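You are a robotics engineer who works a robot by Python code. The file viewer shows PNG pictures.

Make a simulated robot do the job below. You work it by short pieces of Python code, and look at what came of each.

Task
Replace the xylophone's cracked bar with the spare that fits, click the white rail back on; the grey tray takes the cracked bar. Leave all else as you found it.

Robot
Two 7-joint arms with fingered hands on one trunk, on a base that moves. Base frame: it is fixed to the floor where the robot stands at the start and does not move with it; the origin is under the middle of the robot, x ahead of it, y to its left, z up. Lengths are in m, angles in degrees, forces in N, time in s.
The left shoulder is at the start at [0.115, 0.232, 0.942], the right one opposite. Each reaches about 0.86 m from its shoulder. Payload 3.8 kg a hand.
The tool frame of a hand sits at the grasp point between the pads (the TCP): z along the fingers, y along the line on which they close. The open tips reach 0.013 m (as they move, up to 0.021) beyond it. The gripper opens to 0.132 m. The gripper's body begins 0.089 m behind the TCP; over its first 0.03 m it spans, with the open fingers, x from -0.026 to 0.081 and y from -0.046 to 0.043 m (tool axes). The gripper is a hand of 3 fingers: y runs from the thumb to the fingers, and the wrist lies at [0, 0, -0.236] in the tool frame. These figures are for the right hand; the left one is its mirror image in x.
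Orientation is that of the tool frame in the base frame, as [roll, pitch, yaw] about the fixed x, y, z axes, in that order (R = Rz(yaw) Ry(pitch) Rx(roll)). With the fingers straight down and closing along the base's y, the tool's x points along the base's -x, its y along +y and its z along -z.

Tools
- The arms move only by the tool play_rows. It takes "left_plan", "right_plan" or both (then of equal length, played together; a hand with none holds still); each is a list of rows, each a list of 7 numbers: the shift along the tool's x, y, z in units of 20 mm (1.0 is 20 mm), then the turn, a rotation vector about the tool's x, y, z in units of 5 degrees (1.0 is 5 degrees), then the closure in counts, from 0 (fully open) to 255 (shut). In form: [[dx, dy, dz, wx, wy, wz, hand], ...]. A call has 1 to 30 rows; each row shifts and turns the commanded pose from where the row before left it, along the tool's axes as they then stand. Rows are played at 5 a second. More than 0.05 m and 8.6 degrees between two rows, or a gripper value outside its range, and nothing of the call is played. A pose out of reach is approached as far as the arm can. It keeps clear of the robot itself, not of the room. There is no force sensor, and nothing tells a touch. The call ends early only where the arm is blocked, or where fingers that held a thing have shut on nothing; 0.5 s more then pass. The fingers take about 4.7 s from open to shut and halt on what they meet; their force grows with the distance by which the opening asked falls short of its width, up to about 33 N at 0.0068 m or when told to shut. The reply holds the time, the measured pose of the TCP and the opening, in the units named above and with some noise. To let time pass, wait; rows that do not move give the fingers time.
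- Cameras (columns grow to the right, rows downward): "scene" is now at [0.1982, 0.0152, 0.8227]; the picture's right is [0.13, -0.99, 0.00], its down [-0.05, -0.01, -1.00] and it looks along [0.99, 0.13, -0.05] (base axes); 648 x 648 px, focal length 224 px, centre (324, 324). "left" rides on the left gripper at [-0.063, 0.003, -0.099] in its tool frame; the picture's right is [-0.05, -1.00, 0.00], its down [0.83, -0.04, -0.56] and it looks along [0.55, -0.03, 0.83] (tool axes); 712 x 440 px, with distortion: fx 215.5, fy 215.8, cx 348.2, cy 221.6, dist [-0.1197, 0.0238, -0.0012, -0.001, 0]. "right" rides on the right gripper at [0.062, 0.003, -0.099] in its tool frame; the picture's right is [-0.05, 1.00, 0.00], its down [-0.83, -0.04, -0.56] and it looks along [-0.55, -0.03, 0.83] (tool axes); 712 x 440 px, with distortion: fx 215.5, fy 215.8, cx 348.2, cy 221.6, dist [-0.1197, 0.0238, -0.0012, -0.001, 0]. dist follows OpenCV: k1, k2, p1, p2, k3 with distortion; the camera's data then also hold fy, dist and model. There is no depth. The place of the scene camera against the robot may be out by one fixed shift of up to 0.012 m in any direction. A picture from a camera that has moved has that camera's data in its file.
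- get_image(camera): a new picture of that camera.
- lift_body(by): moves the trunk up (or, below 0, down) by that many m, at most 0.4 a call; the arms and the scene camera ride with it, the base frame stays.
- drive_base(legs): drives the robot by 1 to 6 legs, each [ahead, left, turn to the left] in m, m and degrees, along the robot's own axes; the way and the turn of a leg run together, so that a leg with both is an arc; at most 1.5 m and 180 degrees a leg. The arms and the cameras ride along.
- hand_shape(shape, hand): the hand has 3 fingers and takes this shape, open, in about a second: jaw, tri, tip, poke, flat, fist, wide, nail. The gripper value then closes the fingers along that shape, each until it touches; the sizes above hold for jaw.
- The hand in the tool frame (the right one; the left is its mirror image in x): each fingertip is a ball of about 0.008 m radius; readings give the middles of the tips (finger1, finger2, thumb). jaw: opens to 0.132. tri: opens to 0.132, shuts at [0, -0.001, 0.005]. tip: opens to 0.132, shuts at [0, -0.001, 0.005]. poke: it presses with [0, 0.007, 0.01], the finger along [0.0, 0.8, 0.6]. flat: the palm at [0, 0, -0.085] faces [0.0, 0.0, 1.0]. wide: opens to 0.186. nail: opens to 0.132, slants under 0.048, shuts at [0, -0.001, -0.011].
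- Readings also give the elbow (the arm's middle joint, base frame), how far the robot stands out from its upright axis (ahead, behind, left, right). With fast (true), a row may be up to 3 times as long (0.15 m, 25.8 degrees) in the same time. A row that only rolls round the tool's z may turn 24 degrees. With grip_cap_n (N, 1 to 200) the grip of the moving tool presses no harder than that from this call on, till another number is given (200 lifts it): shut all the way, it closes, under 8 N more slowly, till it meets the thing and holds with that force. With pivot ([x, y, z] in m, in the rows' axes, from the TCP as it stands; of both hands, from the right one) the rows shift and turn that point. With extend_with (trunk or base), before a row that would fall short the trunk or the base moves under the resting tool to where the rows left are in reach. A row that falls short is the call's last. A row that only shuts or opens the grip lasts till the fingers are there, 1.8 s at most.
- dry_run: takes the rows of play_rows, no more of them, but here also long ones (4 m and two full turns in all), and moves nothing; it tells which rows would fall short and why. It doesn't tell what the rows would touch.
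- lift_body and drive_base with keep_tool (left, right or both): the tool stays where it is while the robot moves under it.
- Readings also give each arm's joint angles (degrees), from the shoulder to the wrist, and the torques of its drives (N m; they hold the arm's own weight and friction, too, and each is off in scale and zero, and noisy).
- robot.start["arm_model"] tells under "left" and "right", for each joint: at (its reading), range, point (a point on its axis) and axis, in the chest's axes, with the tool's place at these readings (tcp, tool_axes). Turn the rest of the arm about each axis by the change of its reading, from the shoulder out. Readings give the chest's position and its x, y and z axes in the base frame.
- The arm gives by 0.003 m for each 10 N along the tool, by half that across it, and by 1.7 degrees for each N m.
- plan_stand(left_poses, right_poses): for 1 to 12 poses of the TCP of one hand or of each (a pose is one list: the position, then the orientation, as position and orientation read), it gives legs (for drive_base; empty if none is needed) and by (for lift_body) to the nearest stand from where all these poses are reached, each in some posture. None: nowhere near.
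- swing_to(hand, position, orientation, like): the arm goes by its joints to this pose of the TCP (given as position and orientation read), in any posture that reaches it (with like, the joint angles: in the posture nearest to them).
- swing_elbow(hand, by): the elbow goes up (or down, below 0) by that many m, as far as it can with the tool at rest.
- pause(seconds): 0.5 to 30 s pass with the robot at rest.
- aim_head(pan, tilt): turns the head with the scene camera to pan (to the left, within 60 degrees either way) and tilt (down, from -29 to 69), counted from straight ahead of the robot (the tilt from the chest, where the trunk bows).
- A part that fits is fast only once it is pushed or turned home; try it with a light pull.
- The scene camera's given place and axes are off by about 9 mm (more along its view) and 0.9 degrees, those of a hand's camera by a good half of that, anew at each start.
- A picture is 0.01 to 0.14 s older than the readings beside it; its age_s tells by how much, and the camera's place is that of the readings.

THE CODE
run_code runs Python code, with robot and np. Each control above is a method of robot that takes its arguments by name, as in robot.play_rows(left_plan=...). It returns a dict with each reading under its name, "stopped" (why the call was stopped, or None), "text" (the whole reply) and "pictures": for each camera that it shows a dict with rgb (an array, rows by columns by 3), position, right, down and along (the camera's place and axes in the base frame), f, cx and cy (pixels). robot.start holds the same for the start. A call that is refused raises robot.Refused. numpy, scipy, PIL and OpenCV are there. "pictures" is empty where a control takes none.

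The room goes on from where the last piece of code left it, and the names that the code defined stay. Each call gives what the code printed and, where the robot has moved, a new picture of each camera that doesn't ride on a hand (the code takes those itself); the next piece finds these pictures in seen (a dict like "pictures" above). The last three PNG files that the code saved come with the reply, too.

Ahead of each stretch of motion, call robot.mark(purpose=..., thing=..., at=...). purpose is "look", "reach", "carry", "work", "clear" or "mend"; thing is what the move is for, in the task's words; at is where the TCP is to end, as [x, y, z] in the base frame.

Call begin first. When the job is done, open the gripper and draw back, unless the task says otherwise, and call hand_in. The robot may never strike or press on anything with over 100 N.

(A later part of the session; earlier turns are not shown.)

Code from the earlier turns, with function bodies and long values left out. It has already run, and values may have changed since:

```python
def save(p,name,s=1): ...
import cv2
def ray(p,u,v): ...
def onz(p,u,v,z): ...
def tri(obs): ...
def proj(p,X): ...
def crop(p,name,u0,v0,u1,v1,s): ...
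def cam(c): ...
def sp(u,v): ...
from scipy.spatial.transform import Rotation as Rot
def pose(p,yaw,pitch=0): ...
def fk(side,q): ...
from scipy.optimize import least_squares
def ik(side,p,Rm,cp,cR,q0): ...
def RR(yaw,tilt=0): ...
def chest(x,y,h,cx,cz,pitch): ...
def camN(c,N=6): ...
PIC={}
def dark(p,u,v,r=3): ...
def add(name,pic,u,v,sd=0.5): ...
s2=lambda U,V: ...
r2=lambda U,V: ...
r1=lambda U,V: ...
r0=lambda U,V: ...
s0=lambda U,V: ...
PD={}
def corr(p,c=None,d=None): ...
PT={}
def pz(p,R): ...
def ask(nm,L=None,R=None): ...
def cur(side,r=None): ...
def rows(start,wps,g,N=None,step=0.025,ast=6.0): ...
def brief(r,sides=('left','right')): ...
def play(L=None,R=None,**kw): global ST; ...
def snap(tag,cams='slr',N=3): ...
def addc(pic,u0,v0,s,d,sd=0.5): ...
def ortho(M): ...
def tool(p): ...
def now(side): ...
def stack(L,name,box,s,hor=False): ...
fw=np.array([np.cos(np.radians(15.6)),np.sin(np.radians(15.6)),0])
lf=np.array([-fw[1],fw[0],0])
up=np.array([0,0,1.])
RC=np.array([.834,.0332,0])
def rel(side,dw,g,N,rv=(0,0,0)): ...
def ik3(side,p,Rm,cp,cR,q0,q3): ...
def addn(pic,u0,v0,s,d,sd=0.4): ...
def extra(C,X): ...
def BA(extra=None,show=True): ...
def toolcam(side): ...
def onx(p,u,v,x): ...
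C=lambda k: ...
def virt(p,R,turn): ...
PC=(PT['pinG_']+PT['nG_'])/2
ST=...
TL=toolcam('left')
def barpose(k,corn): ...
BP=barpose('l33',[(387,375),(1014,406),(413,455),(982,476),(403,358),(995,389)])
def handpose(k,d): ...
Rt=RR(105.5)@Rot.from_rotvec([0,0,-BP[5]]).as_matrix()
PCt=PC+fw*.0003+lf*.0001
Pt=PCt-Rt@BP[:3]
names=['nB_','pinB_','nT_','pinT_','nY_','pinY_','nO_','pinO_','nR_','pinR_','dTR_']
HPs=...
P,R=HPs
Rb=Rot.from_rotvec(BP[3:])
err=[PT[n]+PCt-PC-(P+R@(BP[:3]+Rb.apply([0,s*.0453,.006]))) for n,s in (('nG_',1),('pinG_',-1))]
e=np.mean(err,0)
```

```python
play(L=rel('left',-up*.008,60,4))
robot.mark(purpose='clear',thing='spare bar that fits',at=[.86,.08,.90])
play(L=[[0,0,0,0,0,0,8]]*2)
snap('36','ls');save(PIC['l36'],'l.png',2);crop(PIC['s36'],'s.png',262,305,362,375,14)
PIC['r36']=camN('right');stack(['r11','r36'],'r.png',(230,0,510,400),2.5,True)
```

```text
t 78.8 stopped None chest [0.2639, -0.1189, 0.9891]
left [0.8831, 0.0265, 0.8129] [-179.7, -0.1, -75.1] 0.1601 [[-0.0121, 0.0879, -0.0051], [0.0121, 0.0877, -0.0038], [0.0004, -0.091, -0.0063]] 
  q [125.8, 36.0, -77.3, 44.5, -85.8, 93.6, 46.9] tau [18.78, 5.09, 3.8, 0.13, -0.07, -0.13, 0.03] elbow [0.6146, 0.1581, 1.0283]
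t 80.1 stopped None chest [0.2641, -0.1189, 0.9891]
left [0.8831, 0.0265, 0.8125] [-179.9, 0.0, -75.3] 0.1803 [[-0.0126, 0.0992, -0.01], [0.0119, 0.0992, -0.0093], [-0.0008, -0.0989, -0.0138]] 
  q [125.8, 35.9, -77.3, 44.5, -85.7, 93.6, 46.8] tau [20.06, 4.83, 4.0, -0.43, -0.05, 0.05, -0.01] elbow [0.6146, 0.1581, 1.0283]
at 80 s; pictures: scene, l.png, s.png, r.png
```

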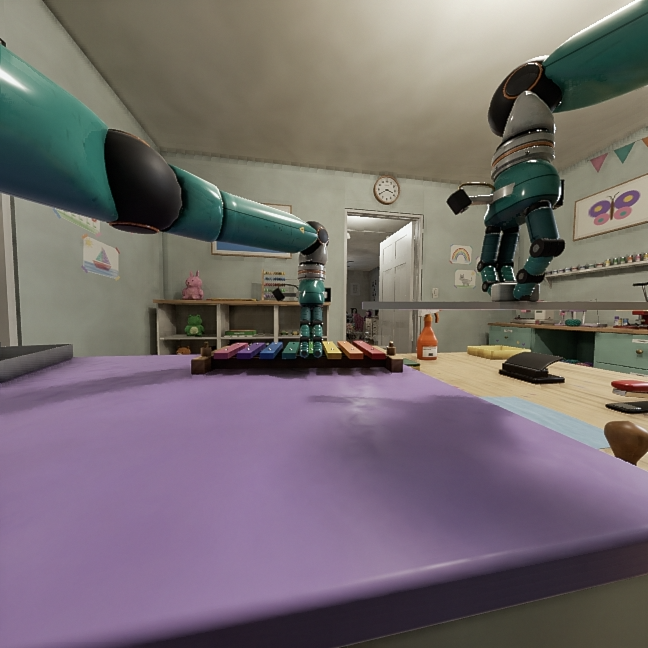

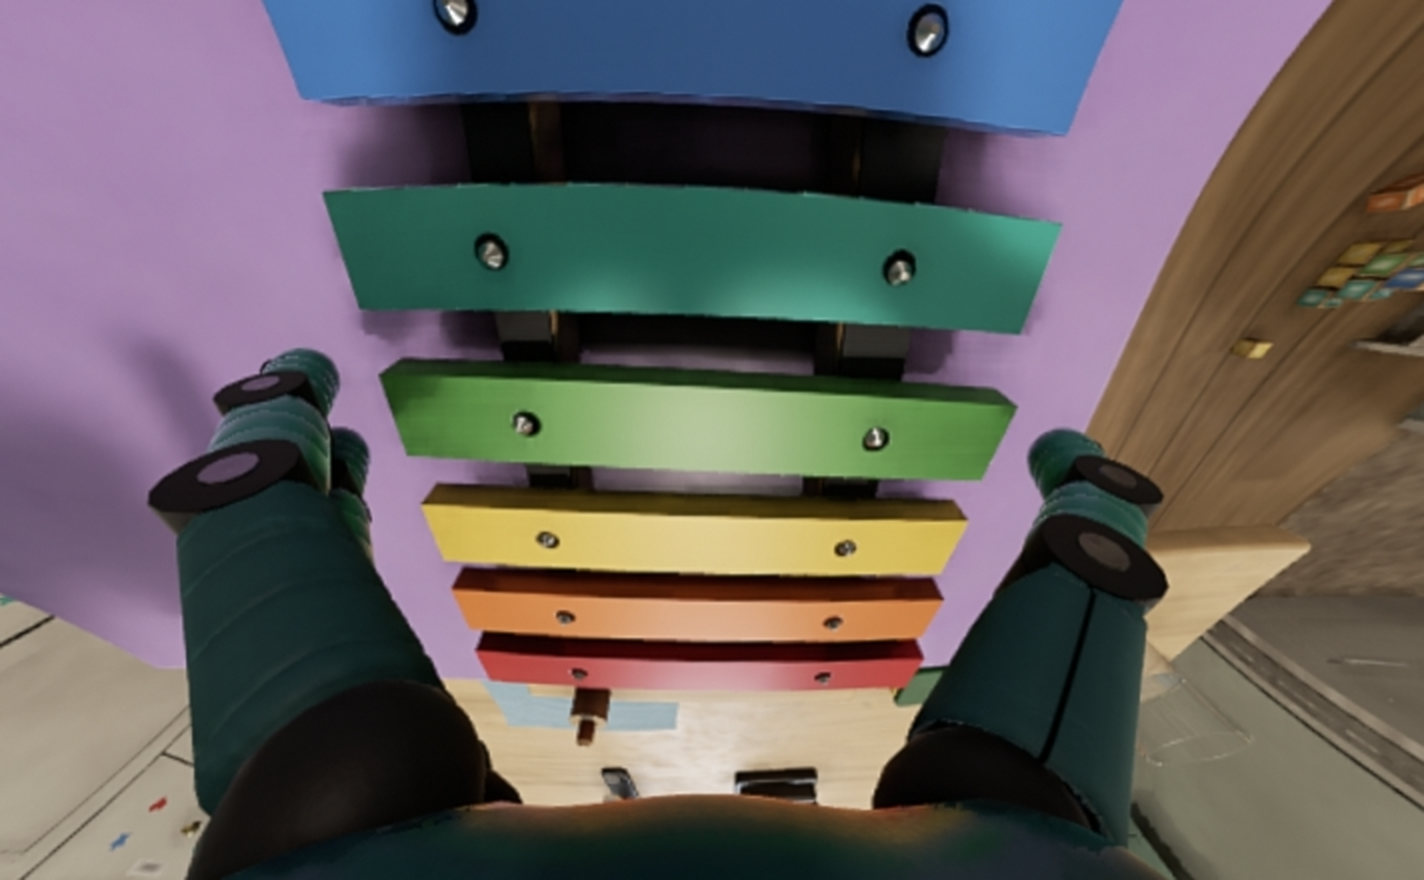

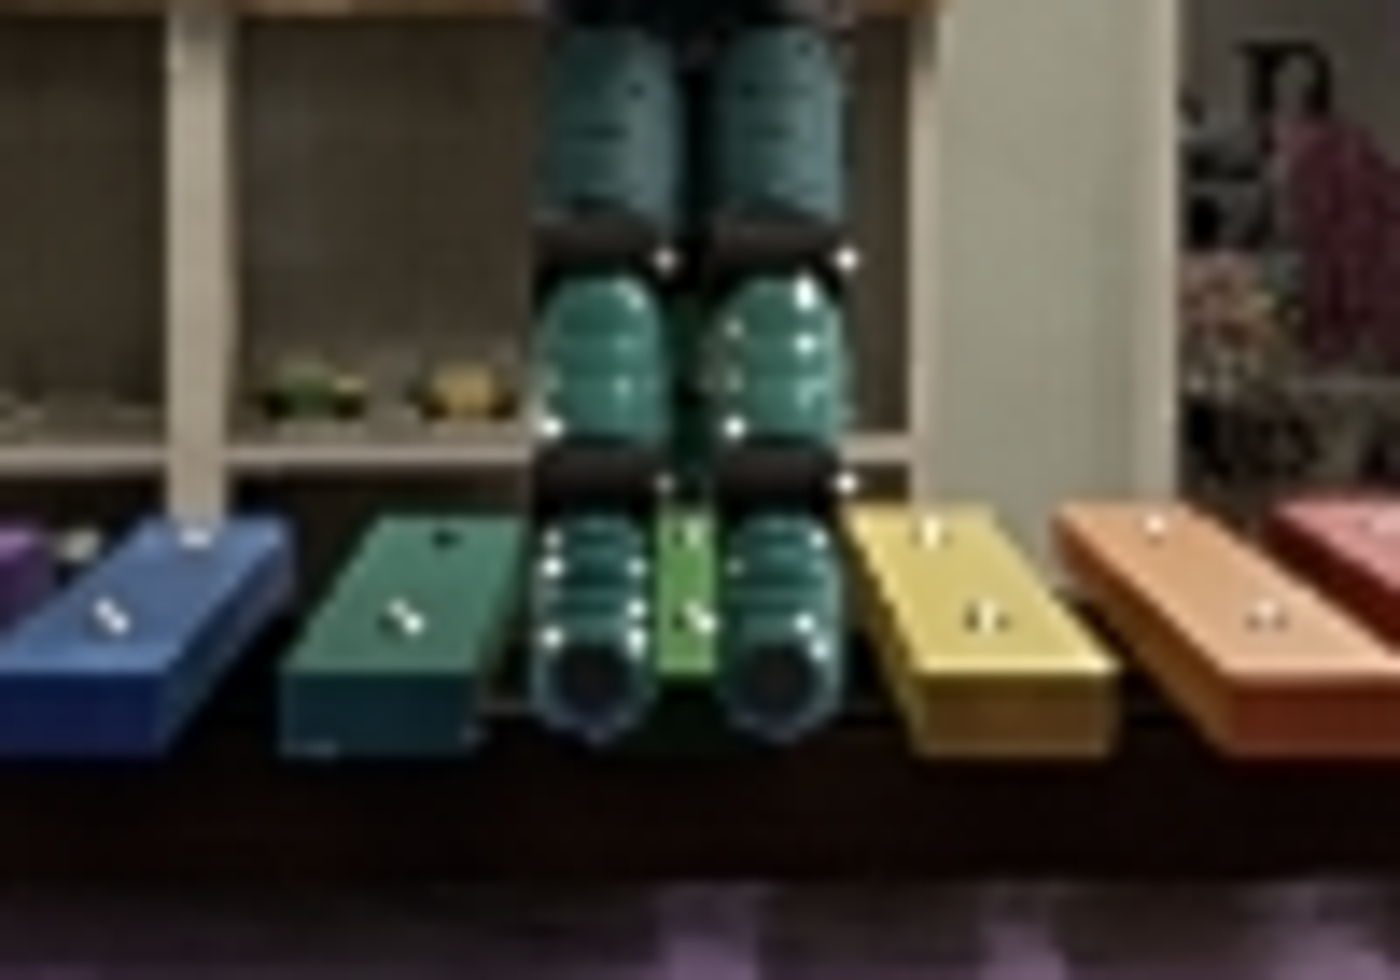

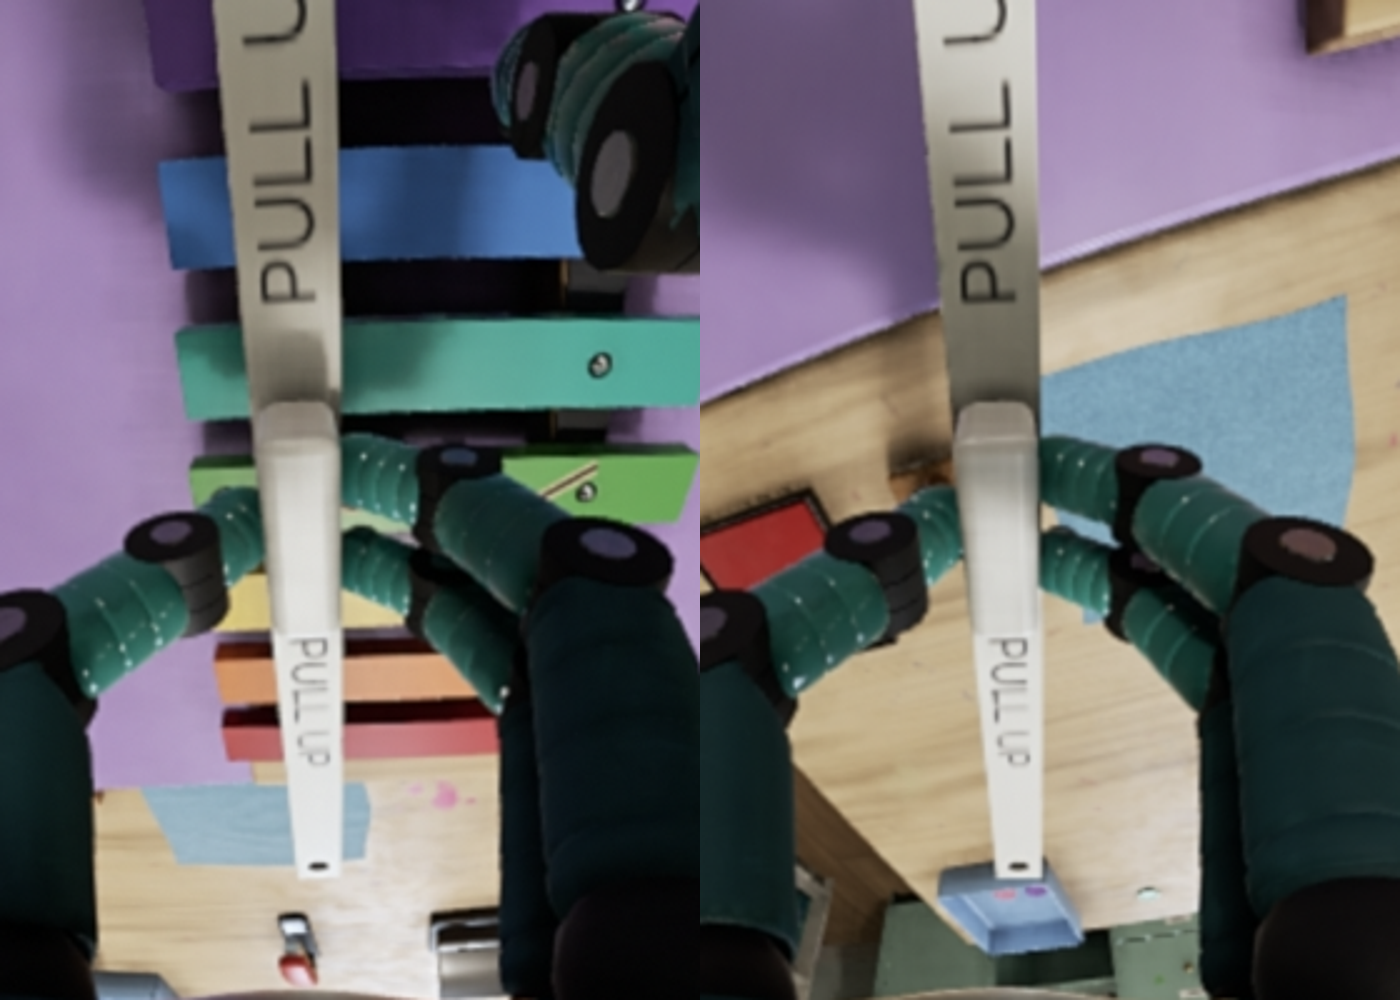

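```python
R11=tool(corr(PIC['r11'],np.zeros(6),PD['r11']));print(R11)
Pl,Rl=now('left');Pr,Rr=now('right')
WL=virt(np.r_[(PT['dTL_']+lf*.085+fw*.02)[:2],.868],RR(105.6),10.8)
WR=virt(np.r_[R11[0][:2],.882],R11[1],10.8)
LP=rows((Pl,Rl),[(Pl+up*.028,Rl),(Pl+up*.05+lf*.03,Rl),WL],8,N=11)+[[0,0,0,0,0,0,8]]*3
RP=[[0,0,0,0,0,0,255]]*2+rows((Pr,Rr),[WR],255,N=12)
def trace(s,L):
    p,R=s;o=[]
    for r_ in L: p=p+R@np.array(r_[:3])*.02;R=R@Rot.from_rotvec(np.radians(r_[3:6])*5).as_matrix();o.append((p,R))
    return o
gap=[round(float((a[0]-b[0])@b[1][:,0]-.195),3) for a,b in zip(trace((Pl,Rl),LP),trace((Pr,Rr),RP))];print(gap)
d=robot.dry_run(left_plan=LP,right_plan=RP);print(d['text'])
if 'every row' in d['text'] and min(gap)>.06:
    robot.mark(purpose='carry',thing='white rail',at=[.834,.034,.849])
    play(LP,RP)
    if ST['stopped'] is None:
        ST=robot.drive_base(legs=[[0,0,10.8]]);brief(ST);print(ST['robot x, y, heading'])
    snap('37');save(PIC['l37'],'l.png',2);save(PIC['r37'],'r.png',2);crop(PIC['s37'],'s.png',245,290,495,390,6)
```

```text
(array([0.8336, 0.0332, 0.8705]), array([[-0.2705,  0.9627, -0.0049],
       [ 0.9627,  0.2705,  0.0036],
       [ 0.0048, -0.0038, -1.    ]]))
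[0.101, 0.101, 0.103, 0.111, 0.112, 0.113, 0.115, 0.118, 0.122, 0.12, 0.11, 0.092, 0.079, 0.072]
every row is in reach
left fingertips at the last pose, as now bent (base frame): [[0.751, 0.186, 0.879], [0.753, 0.162, 0.879], [0.949, 0.191, 0.881]]
right fingertips at the last pose, as now bent (base frame): [[0.863, -0.071, 0.878], [0.865, -0.095, 0.877], [0.837, -0.085, 0.879]]
t 83.3 stopped None chest [0.2664, -0.1186, 0.989]
left [0.8491, 0.184, 0.8682] [179.8, -0.2, -84.8] 0.1803 [[-0.0126, 0.0992, -0.01], [0.0119, 0.0992, -0.0093], [-0.0008, -0.0989, -0.0138]] 
  q [125.1, 58.8, -74.6, 58.6, -83.8, 99.4, 29.3] tau [17.64, 3.77, 4.83, -0.48, -0.03, 0.02, 0.0] elbow [0.5712, 0.2775, 1.0524]
right [0.8504, -0.084, 0.8797] [-179.6, -0.3, 94.9] 0.0138 [[0.0118, 0.0133, 0.0042], [-0.0119, 0.0133, 0.0037], [-0.0001, -0.014, 0.0028]] 
  q [139.9, 29.5, -93.4, 44.8, 113.1, -92.7, 43.5] tau [19.0, 5.45, 5.34, -2.8, -0.16, 0.21, 0.21] elbow [0.6342, -0.2888, 1.0937]
t 84.5 stopped None chest [0.2642, -0.1094, 0.9896]
left [0.7813, 0.2977, 0.8679] [179.8, -0.2, -74.2] 0.1803 [[-0.0126, 0.0992, -0.01], [0.0119, 0.0992, -0.0093], [-0.0008, -0.0989, -0.0138]] 
  q [125.0, 58.8, -74.6, 58.6, -83.8, 99.4, 29.3] tau [17.9, 4.17, 4.58, -0.58, -0.15, 0.16, -0.01] elbow [0.4905, 0.3367, 1.0531]
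right [0.8339, 0.0343, 0.8807] [-179.8, -0.3, 105.7] 0.0138 [[0.0118, 0.0133, 0.0042], [-0.0119, 0.0133, 0.0037], [-0.0001, -0.014, 0.0028]] 
  q [140.0, 29.5, -93.5, 44.9, 113.1, -92.7, 43.6] tau [19.04, 5.09, 5.24, -2.4, -0.06, 0.17, 0.17] elbow [0.6607, -0.2077, 1.0878]
[0.211, -0.1252, 15.2]
at 85 s; pictures: scene, l.png, r.png, s.png
```

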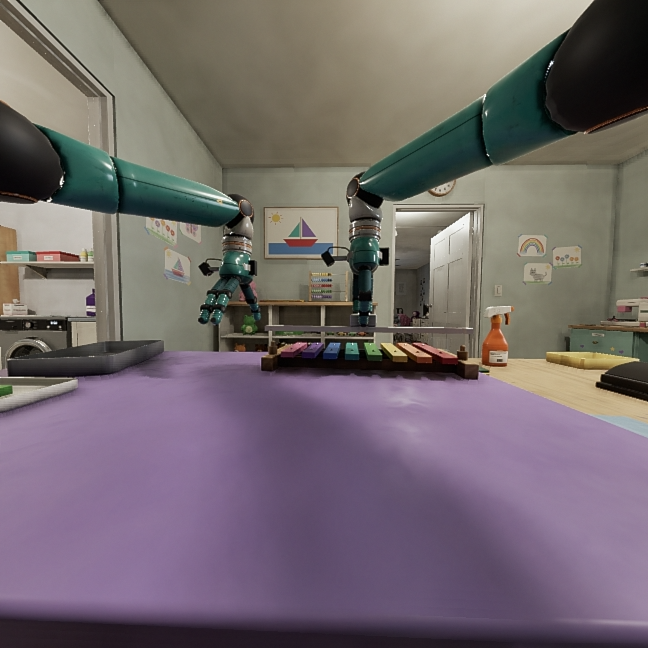

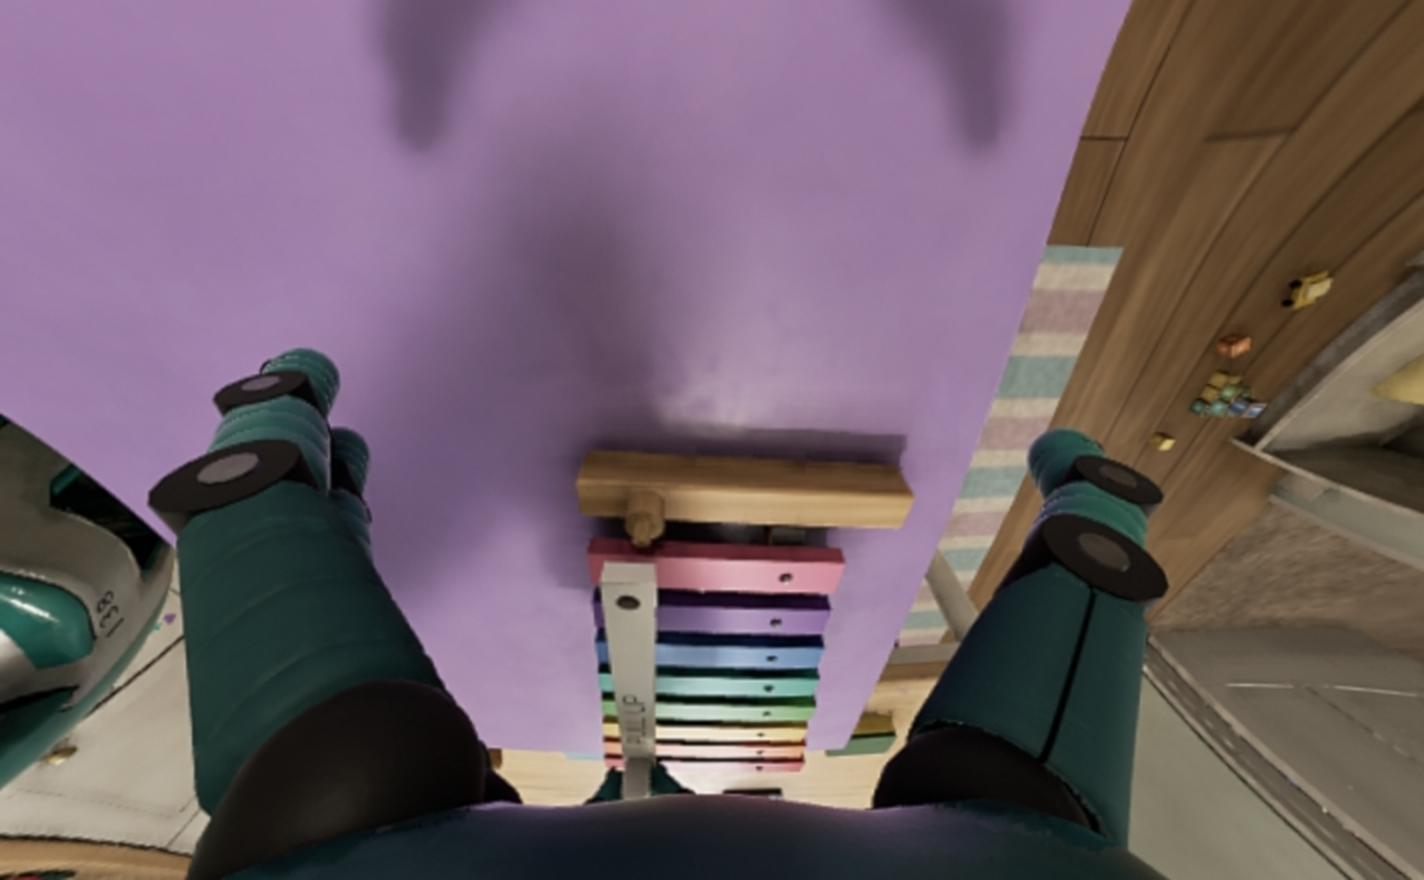

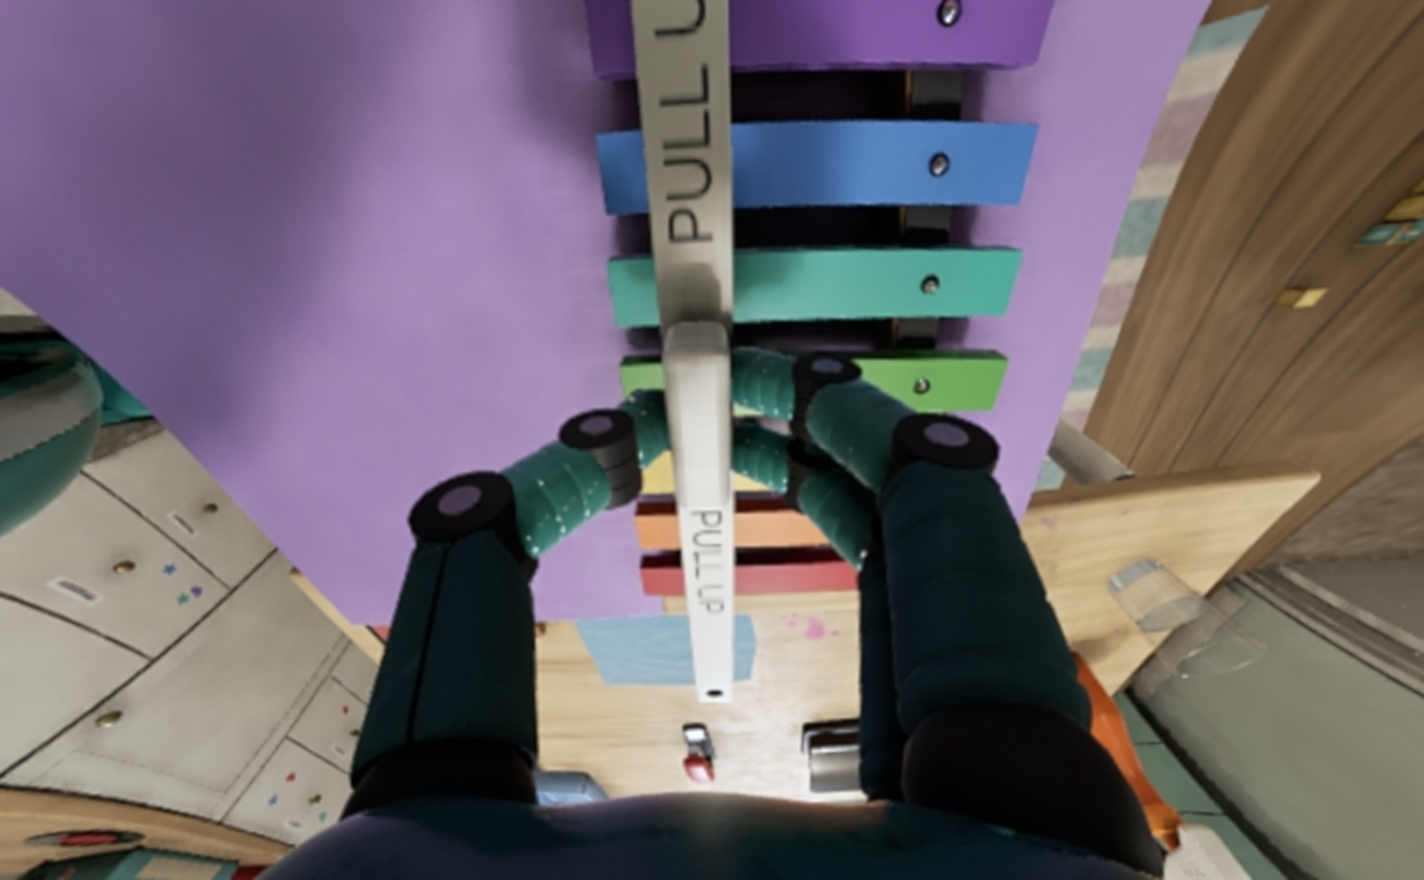

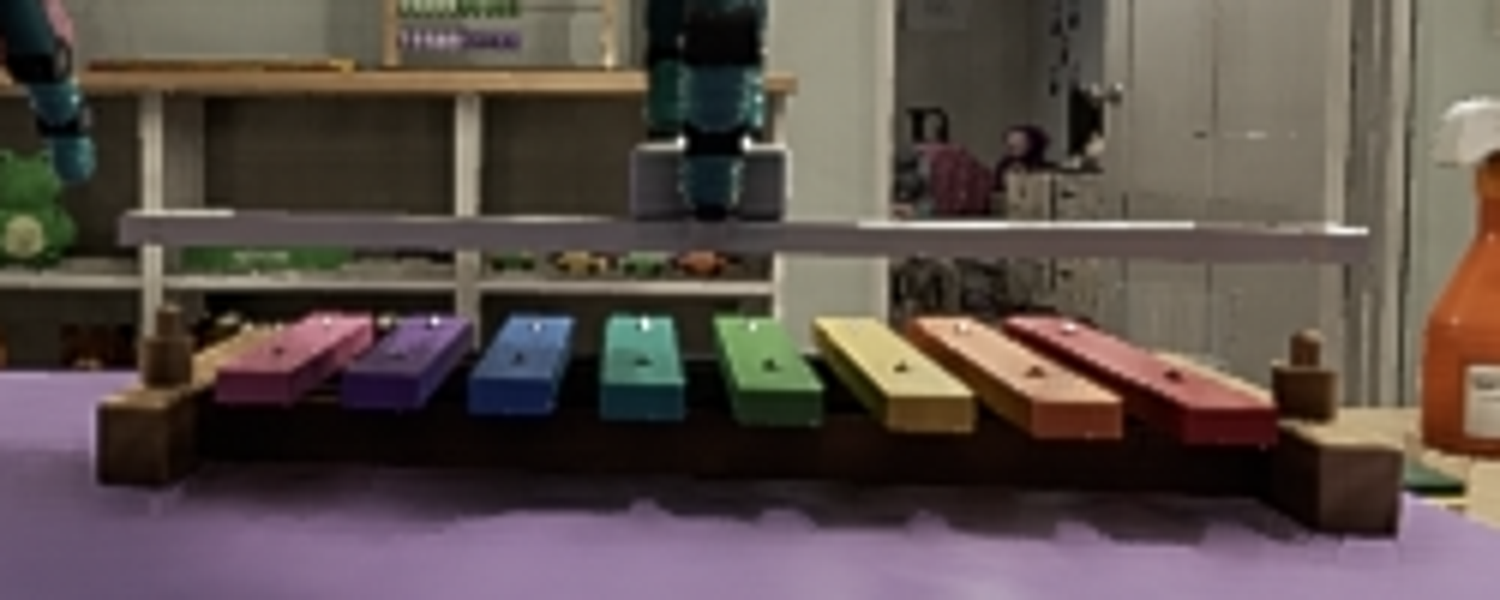

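```python
def rect(p,z,res=.00025,c=RC,ex=(-.06,.15,-.16,.11)):
    a=np.arange(ex[0],ex[1],res);b=np.arange(ex[3],ex[2],-res);A,Bv=np.meshgrid(a,b)
    X=c+A[...,None]*fw+Bv[...,None]*lf+up*z;uv=proj(p,X.reshape(-1,3)).reshape(A.shape+(2,)).astype(np.float32)-.5
    return cv2.remap(np.asarray(p['rgb'],np.float32),uv[...,0],uv[...,1],cv2.INTER_CUBIC)
def offs(k,ref):
    I=rect(corr(PIC[k]),.8193);J=rect(corr(PIC[ref]),.8193);out=[]
    for nm in ('pinB_','bNR','bFR_','pinT_'):
        d=PT[nm]-RC;u=int((d@fw+.06)/.00025);v=int((.11-d@lf)/.00025);h=28
        m=cv2.matchTemplate(I[v-h-20:v+h+20,u-h-20:u+h+20],J[v-h:v+h,u-h:u+h],cv2.TM_CCOEFF_NORMED);_,mx,_,l=cv2.minMaxLoc(m)
        out.append((nm,(l[0]-20)*.25,-(l[1]-20)*.25,round(mx,2)))
    return out
def rpos(k):
    o=offs(k,'r5');g=np.array([x[1:3] for x in o if x[3]>.8]);P,R=tool(PIC[k]);m=np.median(g,0)/1000
    P=P-m[0]*fw-m[1]*lf;c=P+R@np.array([0,0,.02]);print(k,o,'rail',round((c-RC)@fw,4),round((c-RC)@lf,4),round(P[2],4),np.round(Rot.from_matrix(R).as_euler('xyz',degrees=True),2));return P,R
for k in ('r6','r8','r9','r10','r11','r37'): rpos(k)
```

```text
r6 [('pinB_', 2.5, -1.0, 0.98), ('bNR', 2.5, -1.0, 0.94), ('bFR_', 2.5, -1.0, 0.99), ('pinT_', 2.5, -1.25, 0.97)] rail -0.0008 0.0002 0.8492 [-179.79   -0.25  105.63]
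r8 [('pinB_', 2.25, 5.0, 0.31), ('bNR', 1.25, -1.25, 0.94), ('bFR_', -3.25, 5.0, 0.52), ('pinT_', 2.5, -1.5, 0.98)] rail -0.001 0.0007 0.8505 [179.98  -0.21 105.59]
r9 [('pinB_', 1.5, 2.25, 0.37), ('bNR', 1.0, 0.5, 0.95), ('bFR_', 0.75, 0.5, 0.99), ('pinT_', 0.75, 0.25, 0.97)] rail -0.0007 0.0002 0.8489 [-179.83   -0.25  105.64]
r10 [('pinB_', -1.5, 1.5, 0.33), ('bNR', 4.5, 1.25, 0.87), ('bFR_', 3.25, 0.75, 0.99), ('pinT_', 3.0, 0.75, 0.98)] rail -0.0014 0.0006 0.8597 [-179.82   -0.33  105.63]
r11 [('pinB_', -4.0, -5.0, 0.29), ('bNR', 5.0, 0.25, 0.82), ('bFR_', 1.0, 3.0, 0.39), ('pinT_', 1.25, 0.25, 0.94)] rail -0.0029 -0.0001 0.8703 [-179.8    -0.27  105.7 ]
r37 [('pinB_', 2.0, 1.5, 0.91), ('bNR', 5.0, 1.5, 0.8), ('bFR_', 2.0, 1.75, 0.99), ('pinT_', 1.75, 1.75, 0.79)] rail -0.0023 0.0004 0.881 [-179.82   -0.22  105.7 ]
at 85 s; pictures: none, as the robot has not moved
```

```python
play(R=rel('right',fw*.0013-lf*.0001-up*.0185,255,5,rv=(0,0,-.06)))
snap('38');rpos('r38')
stack(['s10','s38'],'s.png',(245,320,495,390),6);stack(['r10','r38'],'r.png',(250,0,560,400),2.4,True);crop(PIC['l38'],'l.png',275,220,375,320,10)
```

```text
t 85.9 stopped None chest [0.2639, -0.1091, 0.9896]
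right [0.8338, 0.035, 0.8615] [-179.8, -0.3, 105.7] 0.0138 [[0.0118, 0.0133, 0.0042], [-0.0119, 0.0133, 0.0037], [-0.0001, -0.014, 0.0028]] 
  q [138.3, 29.6, -93.3, 46.1, 112.2, -90.9, 44.1] tau [18.32, 4.96, 5.27, -3.04, -0.21, 0.19, 0.11] elbow [0.6612, -0.2076, 1.084]
r38 [('pinB_', 2.25, 0.5, 0.9), ('bNR', 5.0, 0.25, 0.84), ('bFR_', 2.75, 0.75, 0.99), ('pinT_', 2.25, 0.5, 0.82)] rail -0.0016 0.0013 0.8634 [-179.85   -0.33  105.78]
at 86 s; pictures: scene, s.png, r.png, l.png
```

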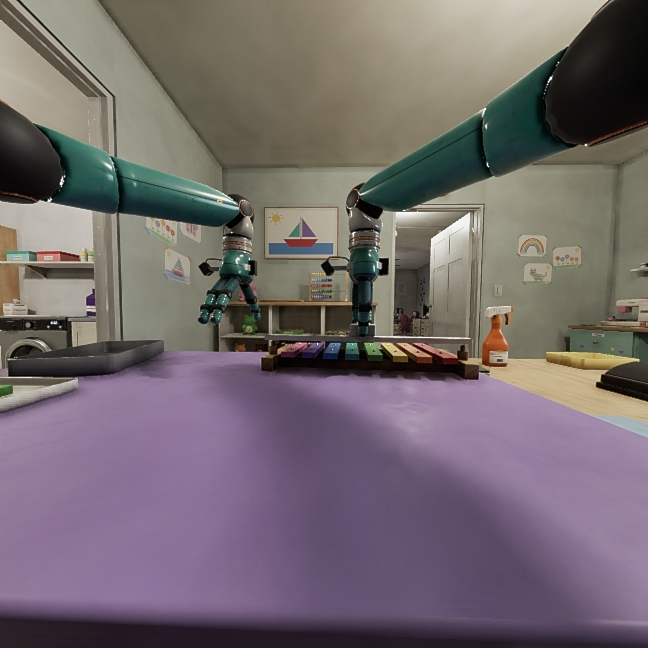

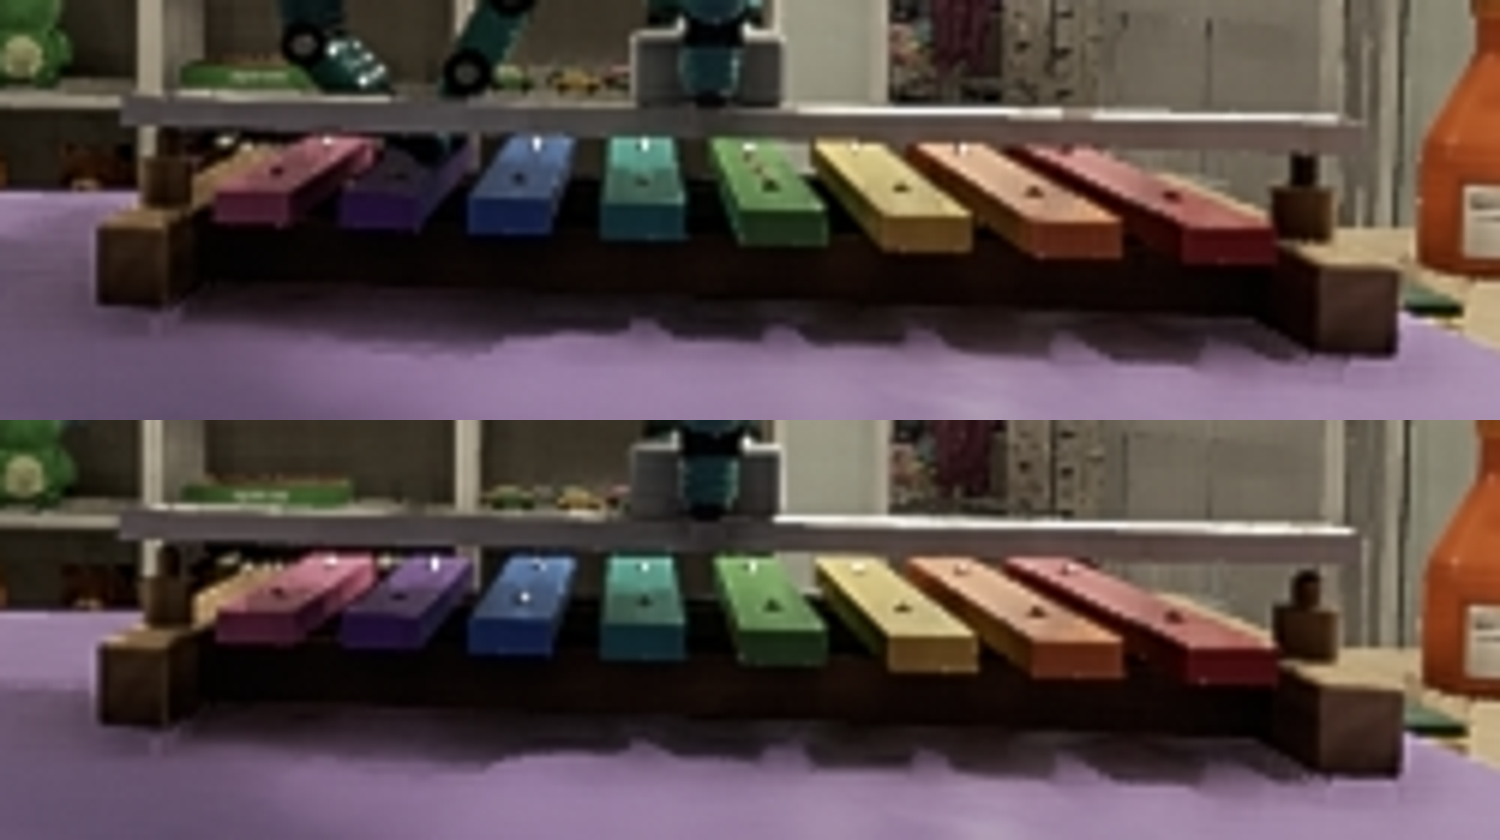

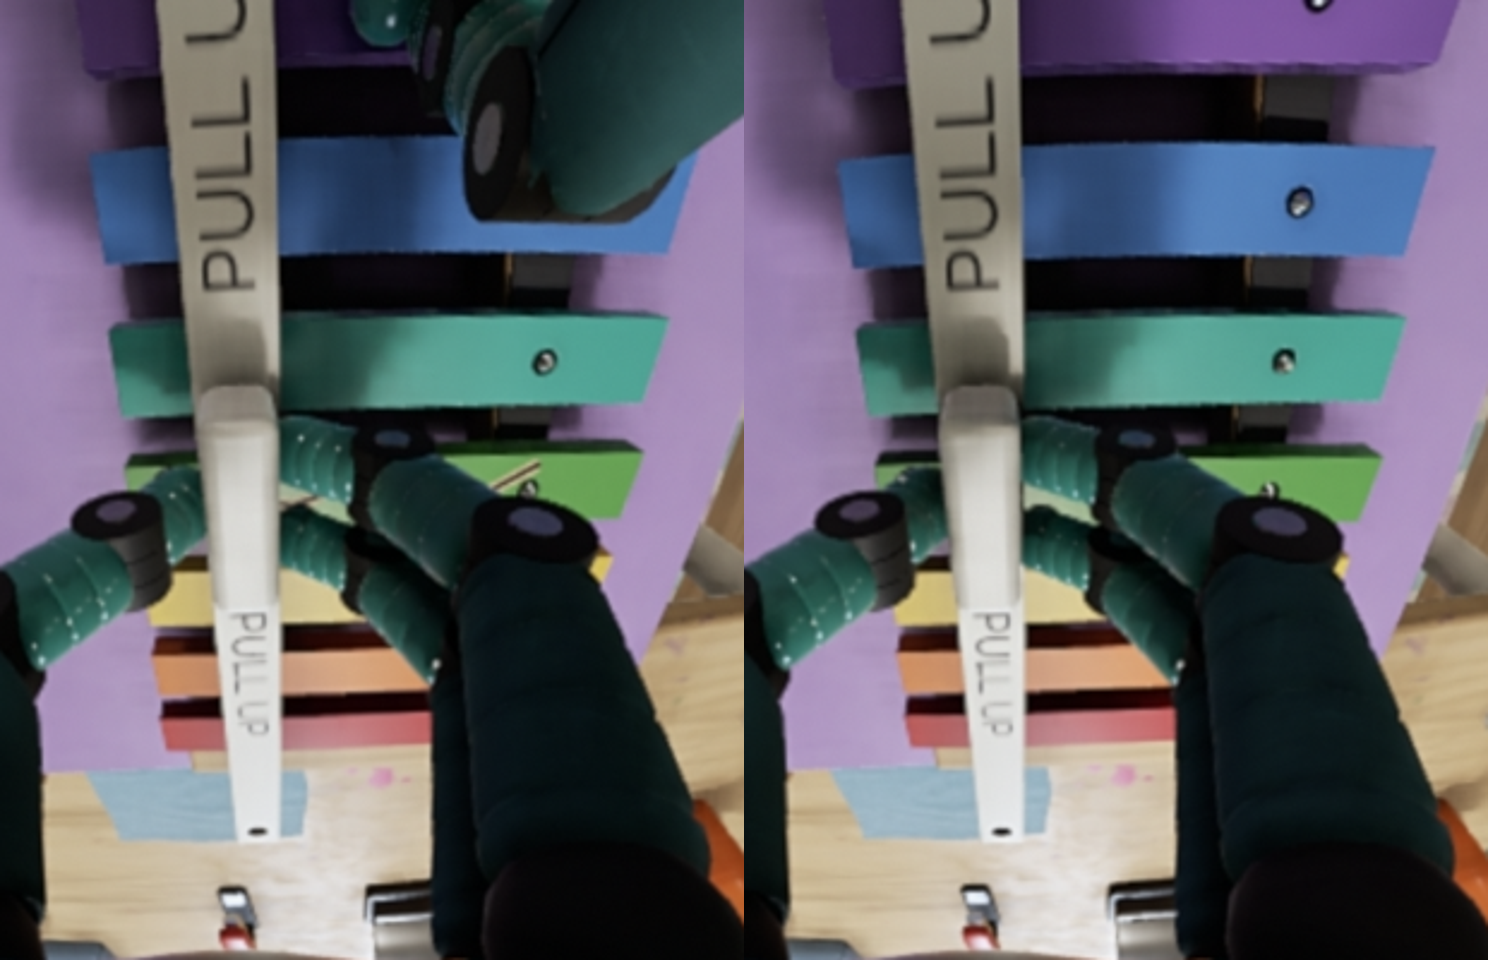

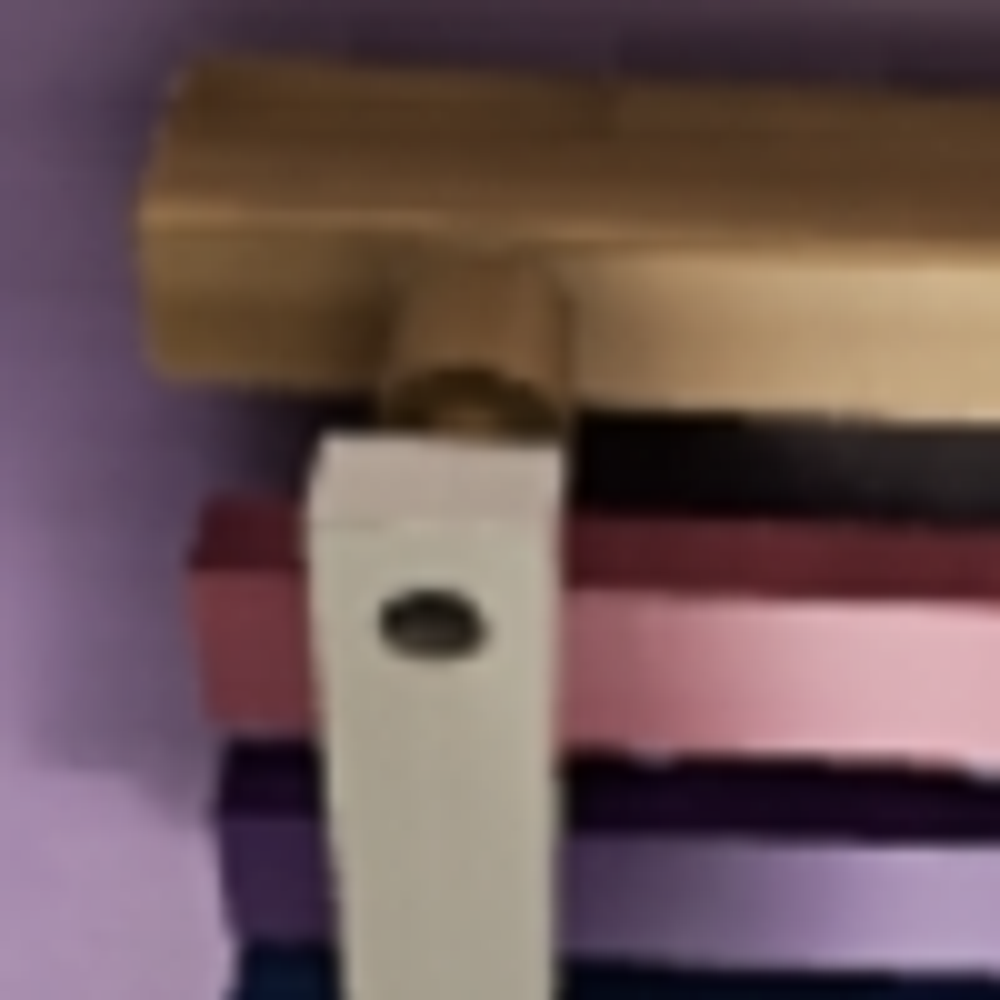

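```python
p=corr(PIC['l38']);h=onz(p,*dark(PIC['l38'],318.2,282.5,7),.8473)
for nm,x in (('shoulder',onz(p,275+47.6,220+42.3,.8247)),('tip',onz(p,646.5/2,540.5/2,.8335))): print(nm,(x-h)@fw,(x-h)@lf)
stack(['l37','l38'],'l.png',(295,235,355,310),12,True)
```

```text
shoulder 0.0014869444728651598 0.0015719785330657603
tip 0.002925528421597296 0.00042437965587469403
at 86 s; pictures: l.png
```

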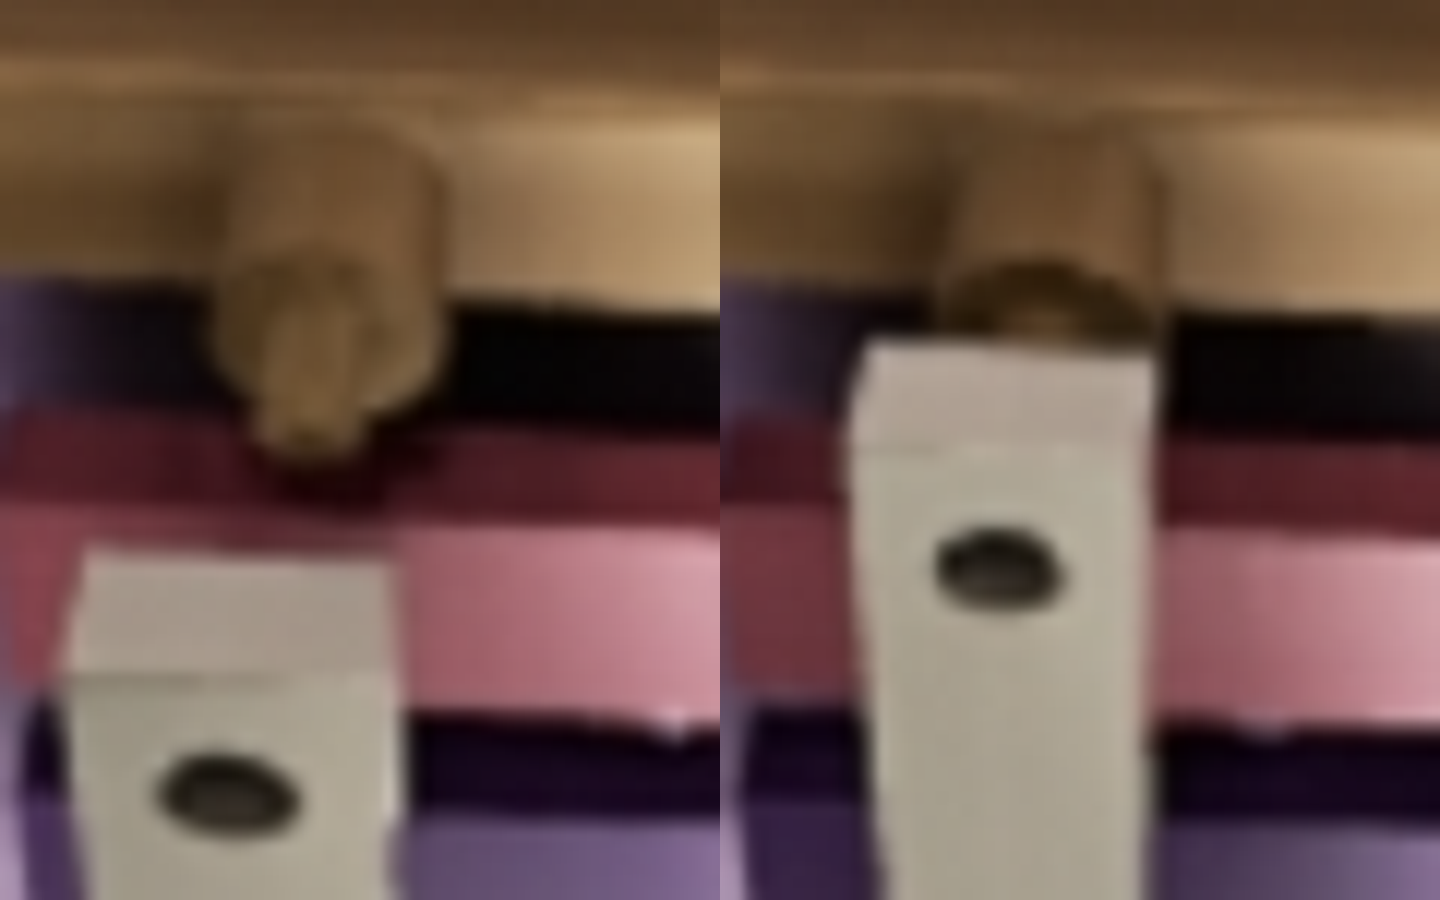

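```python
play(R=rel('right',fw*.0007-lf*.0012-up*.0005,255,1,rv=(0,0,-.12))+rel('right',-up*.0085,255,5))
snap('39');rpos('r39')
stack(['s38','s39'],'s.png',(245,320,495,390),6);stack(['r38','r39'],'r.png',(250,0,560,400),2.4,True);stack(['l38','l39'],'l.png',(295,235,355,310),12,True)
```

```text
t 87.6 stopped None chest [0.2639, -0.1091, 0.9896]
right [0.8336, 0.0341, 0.8536] [-179.8, -0.4, 105.7] 0.0138 [[0.0118, 0.0133, 0.0042], [-0.0119, 0.0133, 0.0037], [-0.0001, -0.014, 0.0028]] 
  q [137.5, 30.1, -93.3, 47.4, 111.7, -90.0, 44.7] tau [18.51, 4.51, 5.37, -2.92, -0.11, 0.08, 0.16] elbow [0.6642, -0.2072, 1.0819]
r39 [('pinB_', 1.0, 0.5, 0.93), ('bNR', 2.25, 0.5, 0.92), ('bFR_', 1.25, 0.75, 0.99), ('pinT_', 1.0, 0.75, 0.85)] rail -0.0009 0.0001 0.8529 [-179.77   -0.29  105.72]
at 88 s; pictures: scene, s.png, r.png, l.png
```

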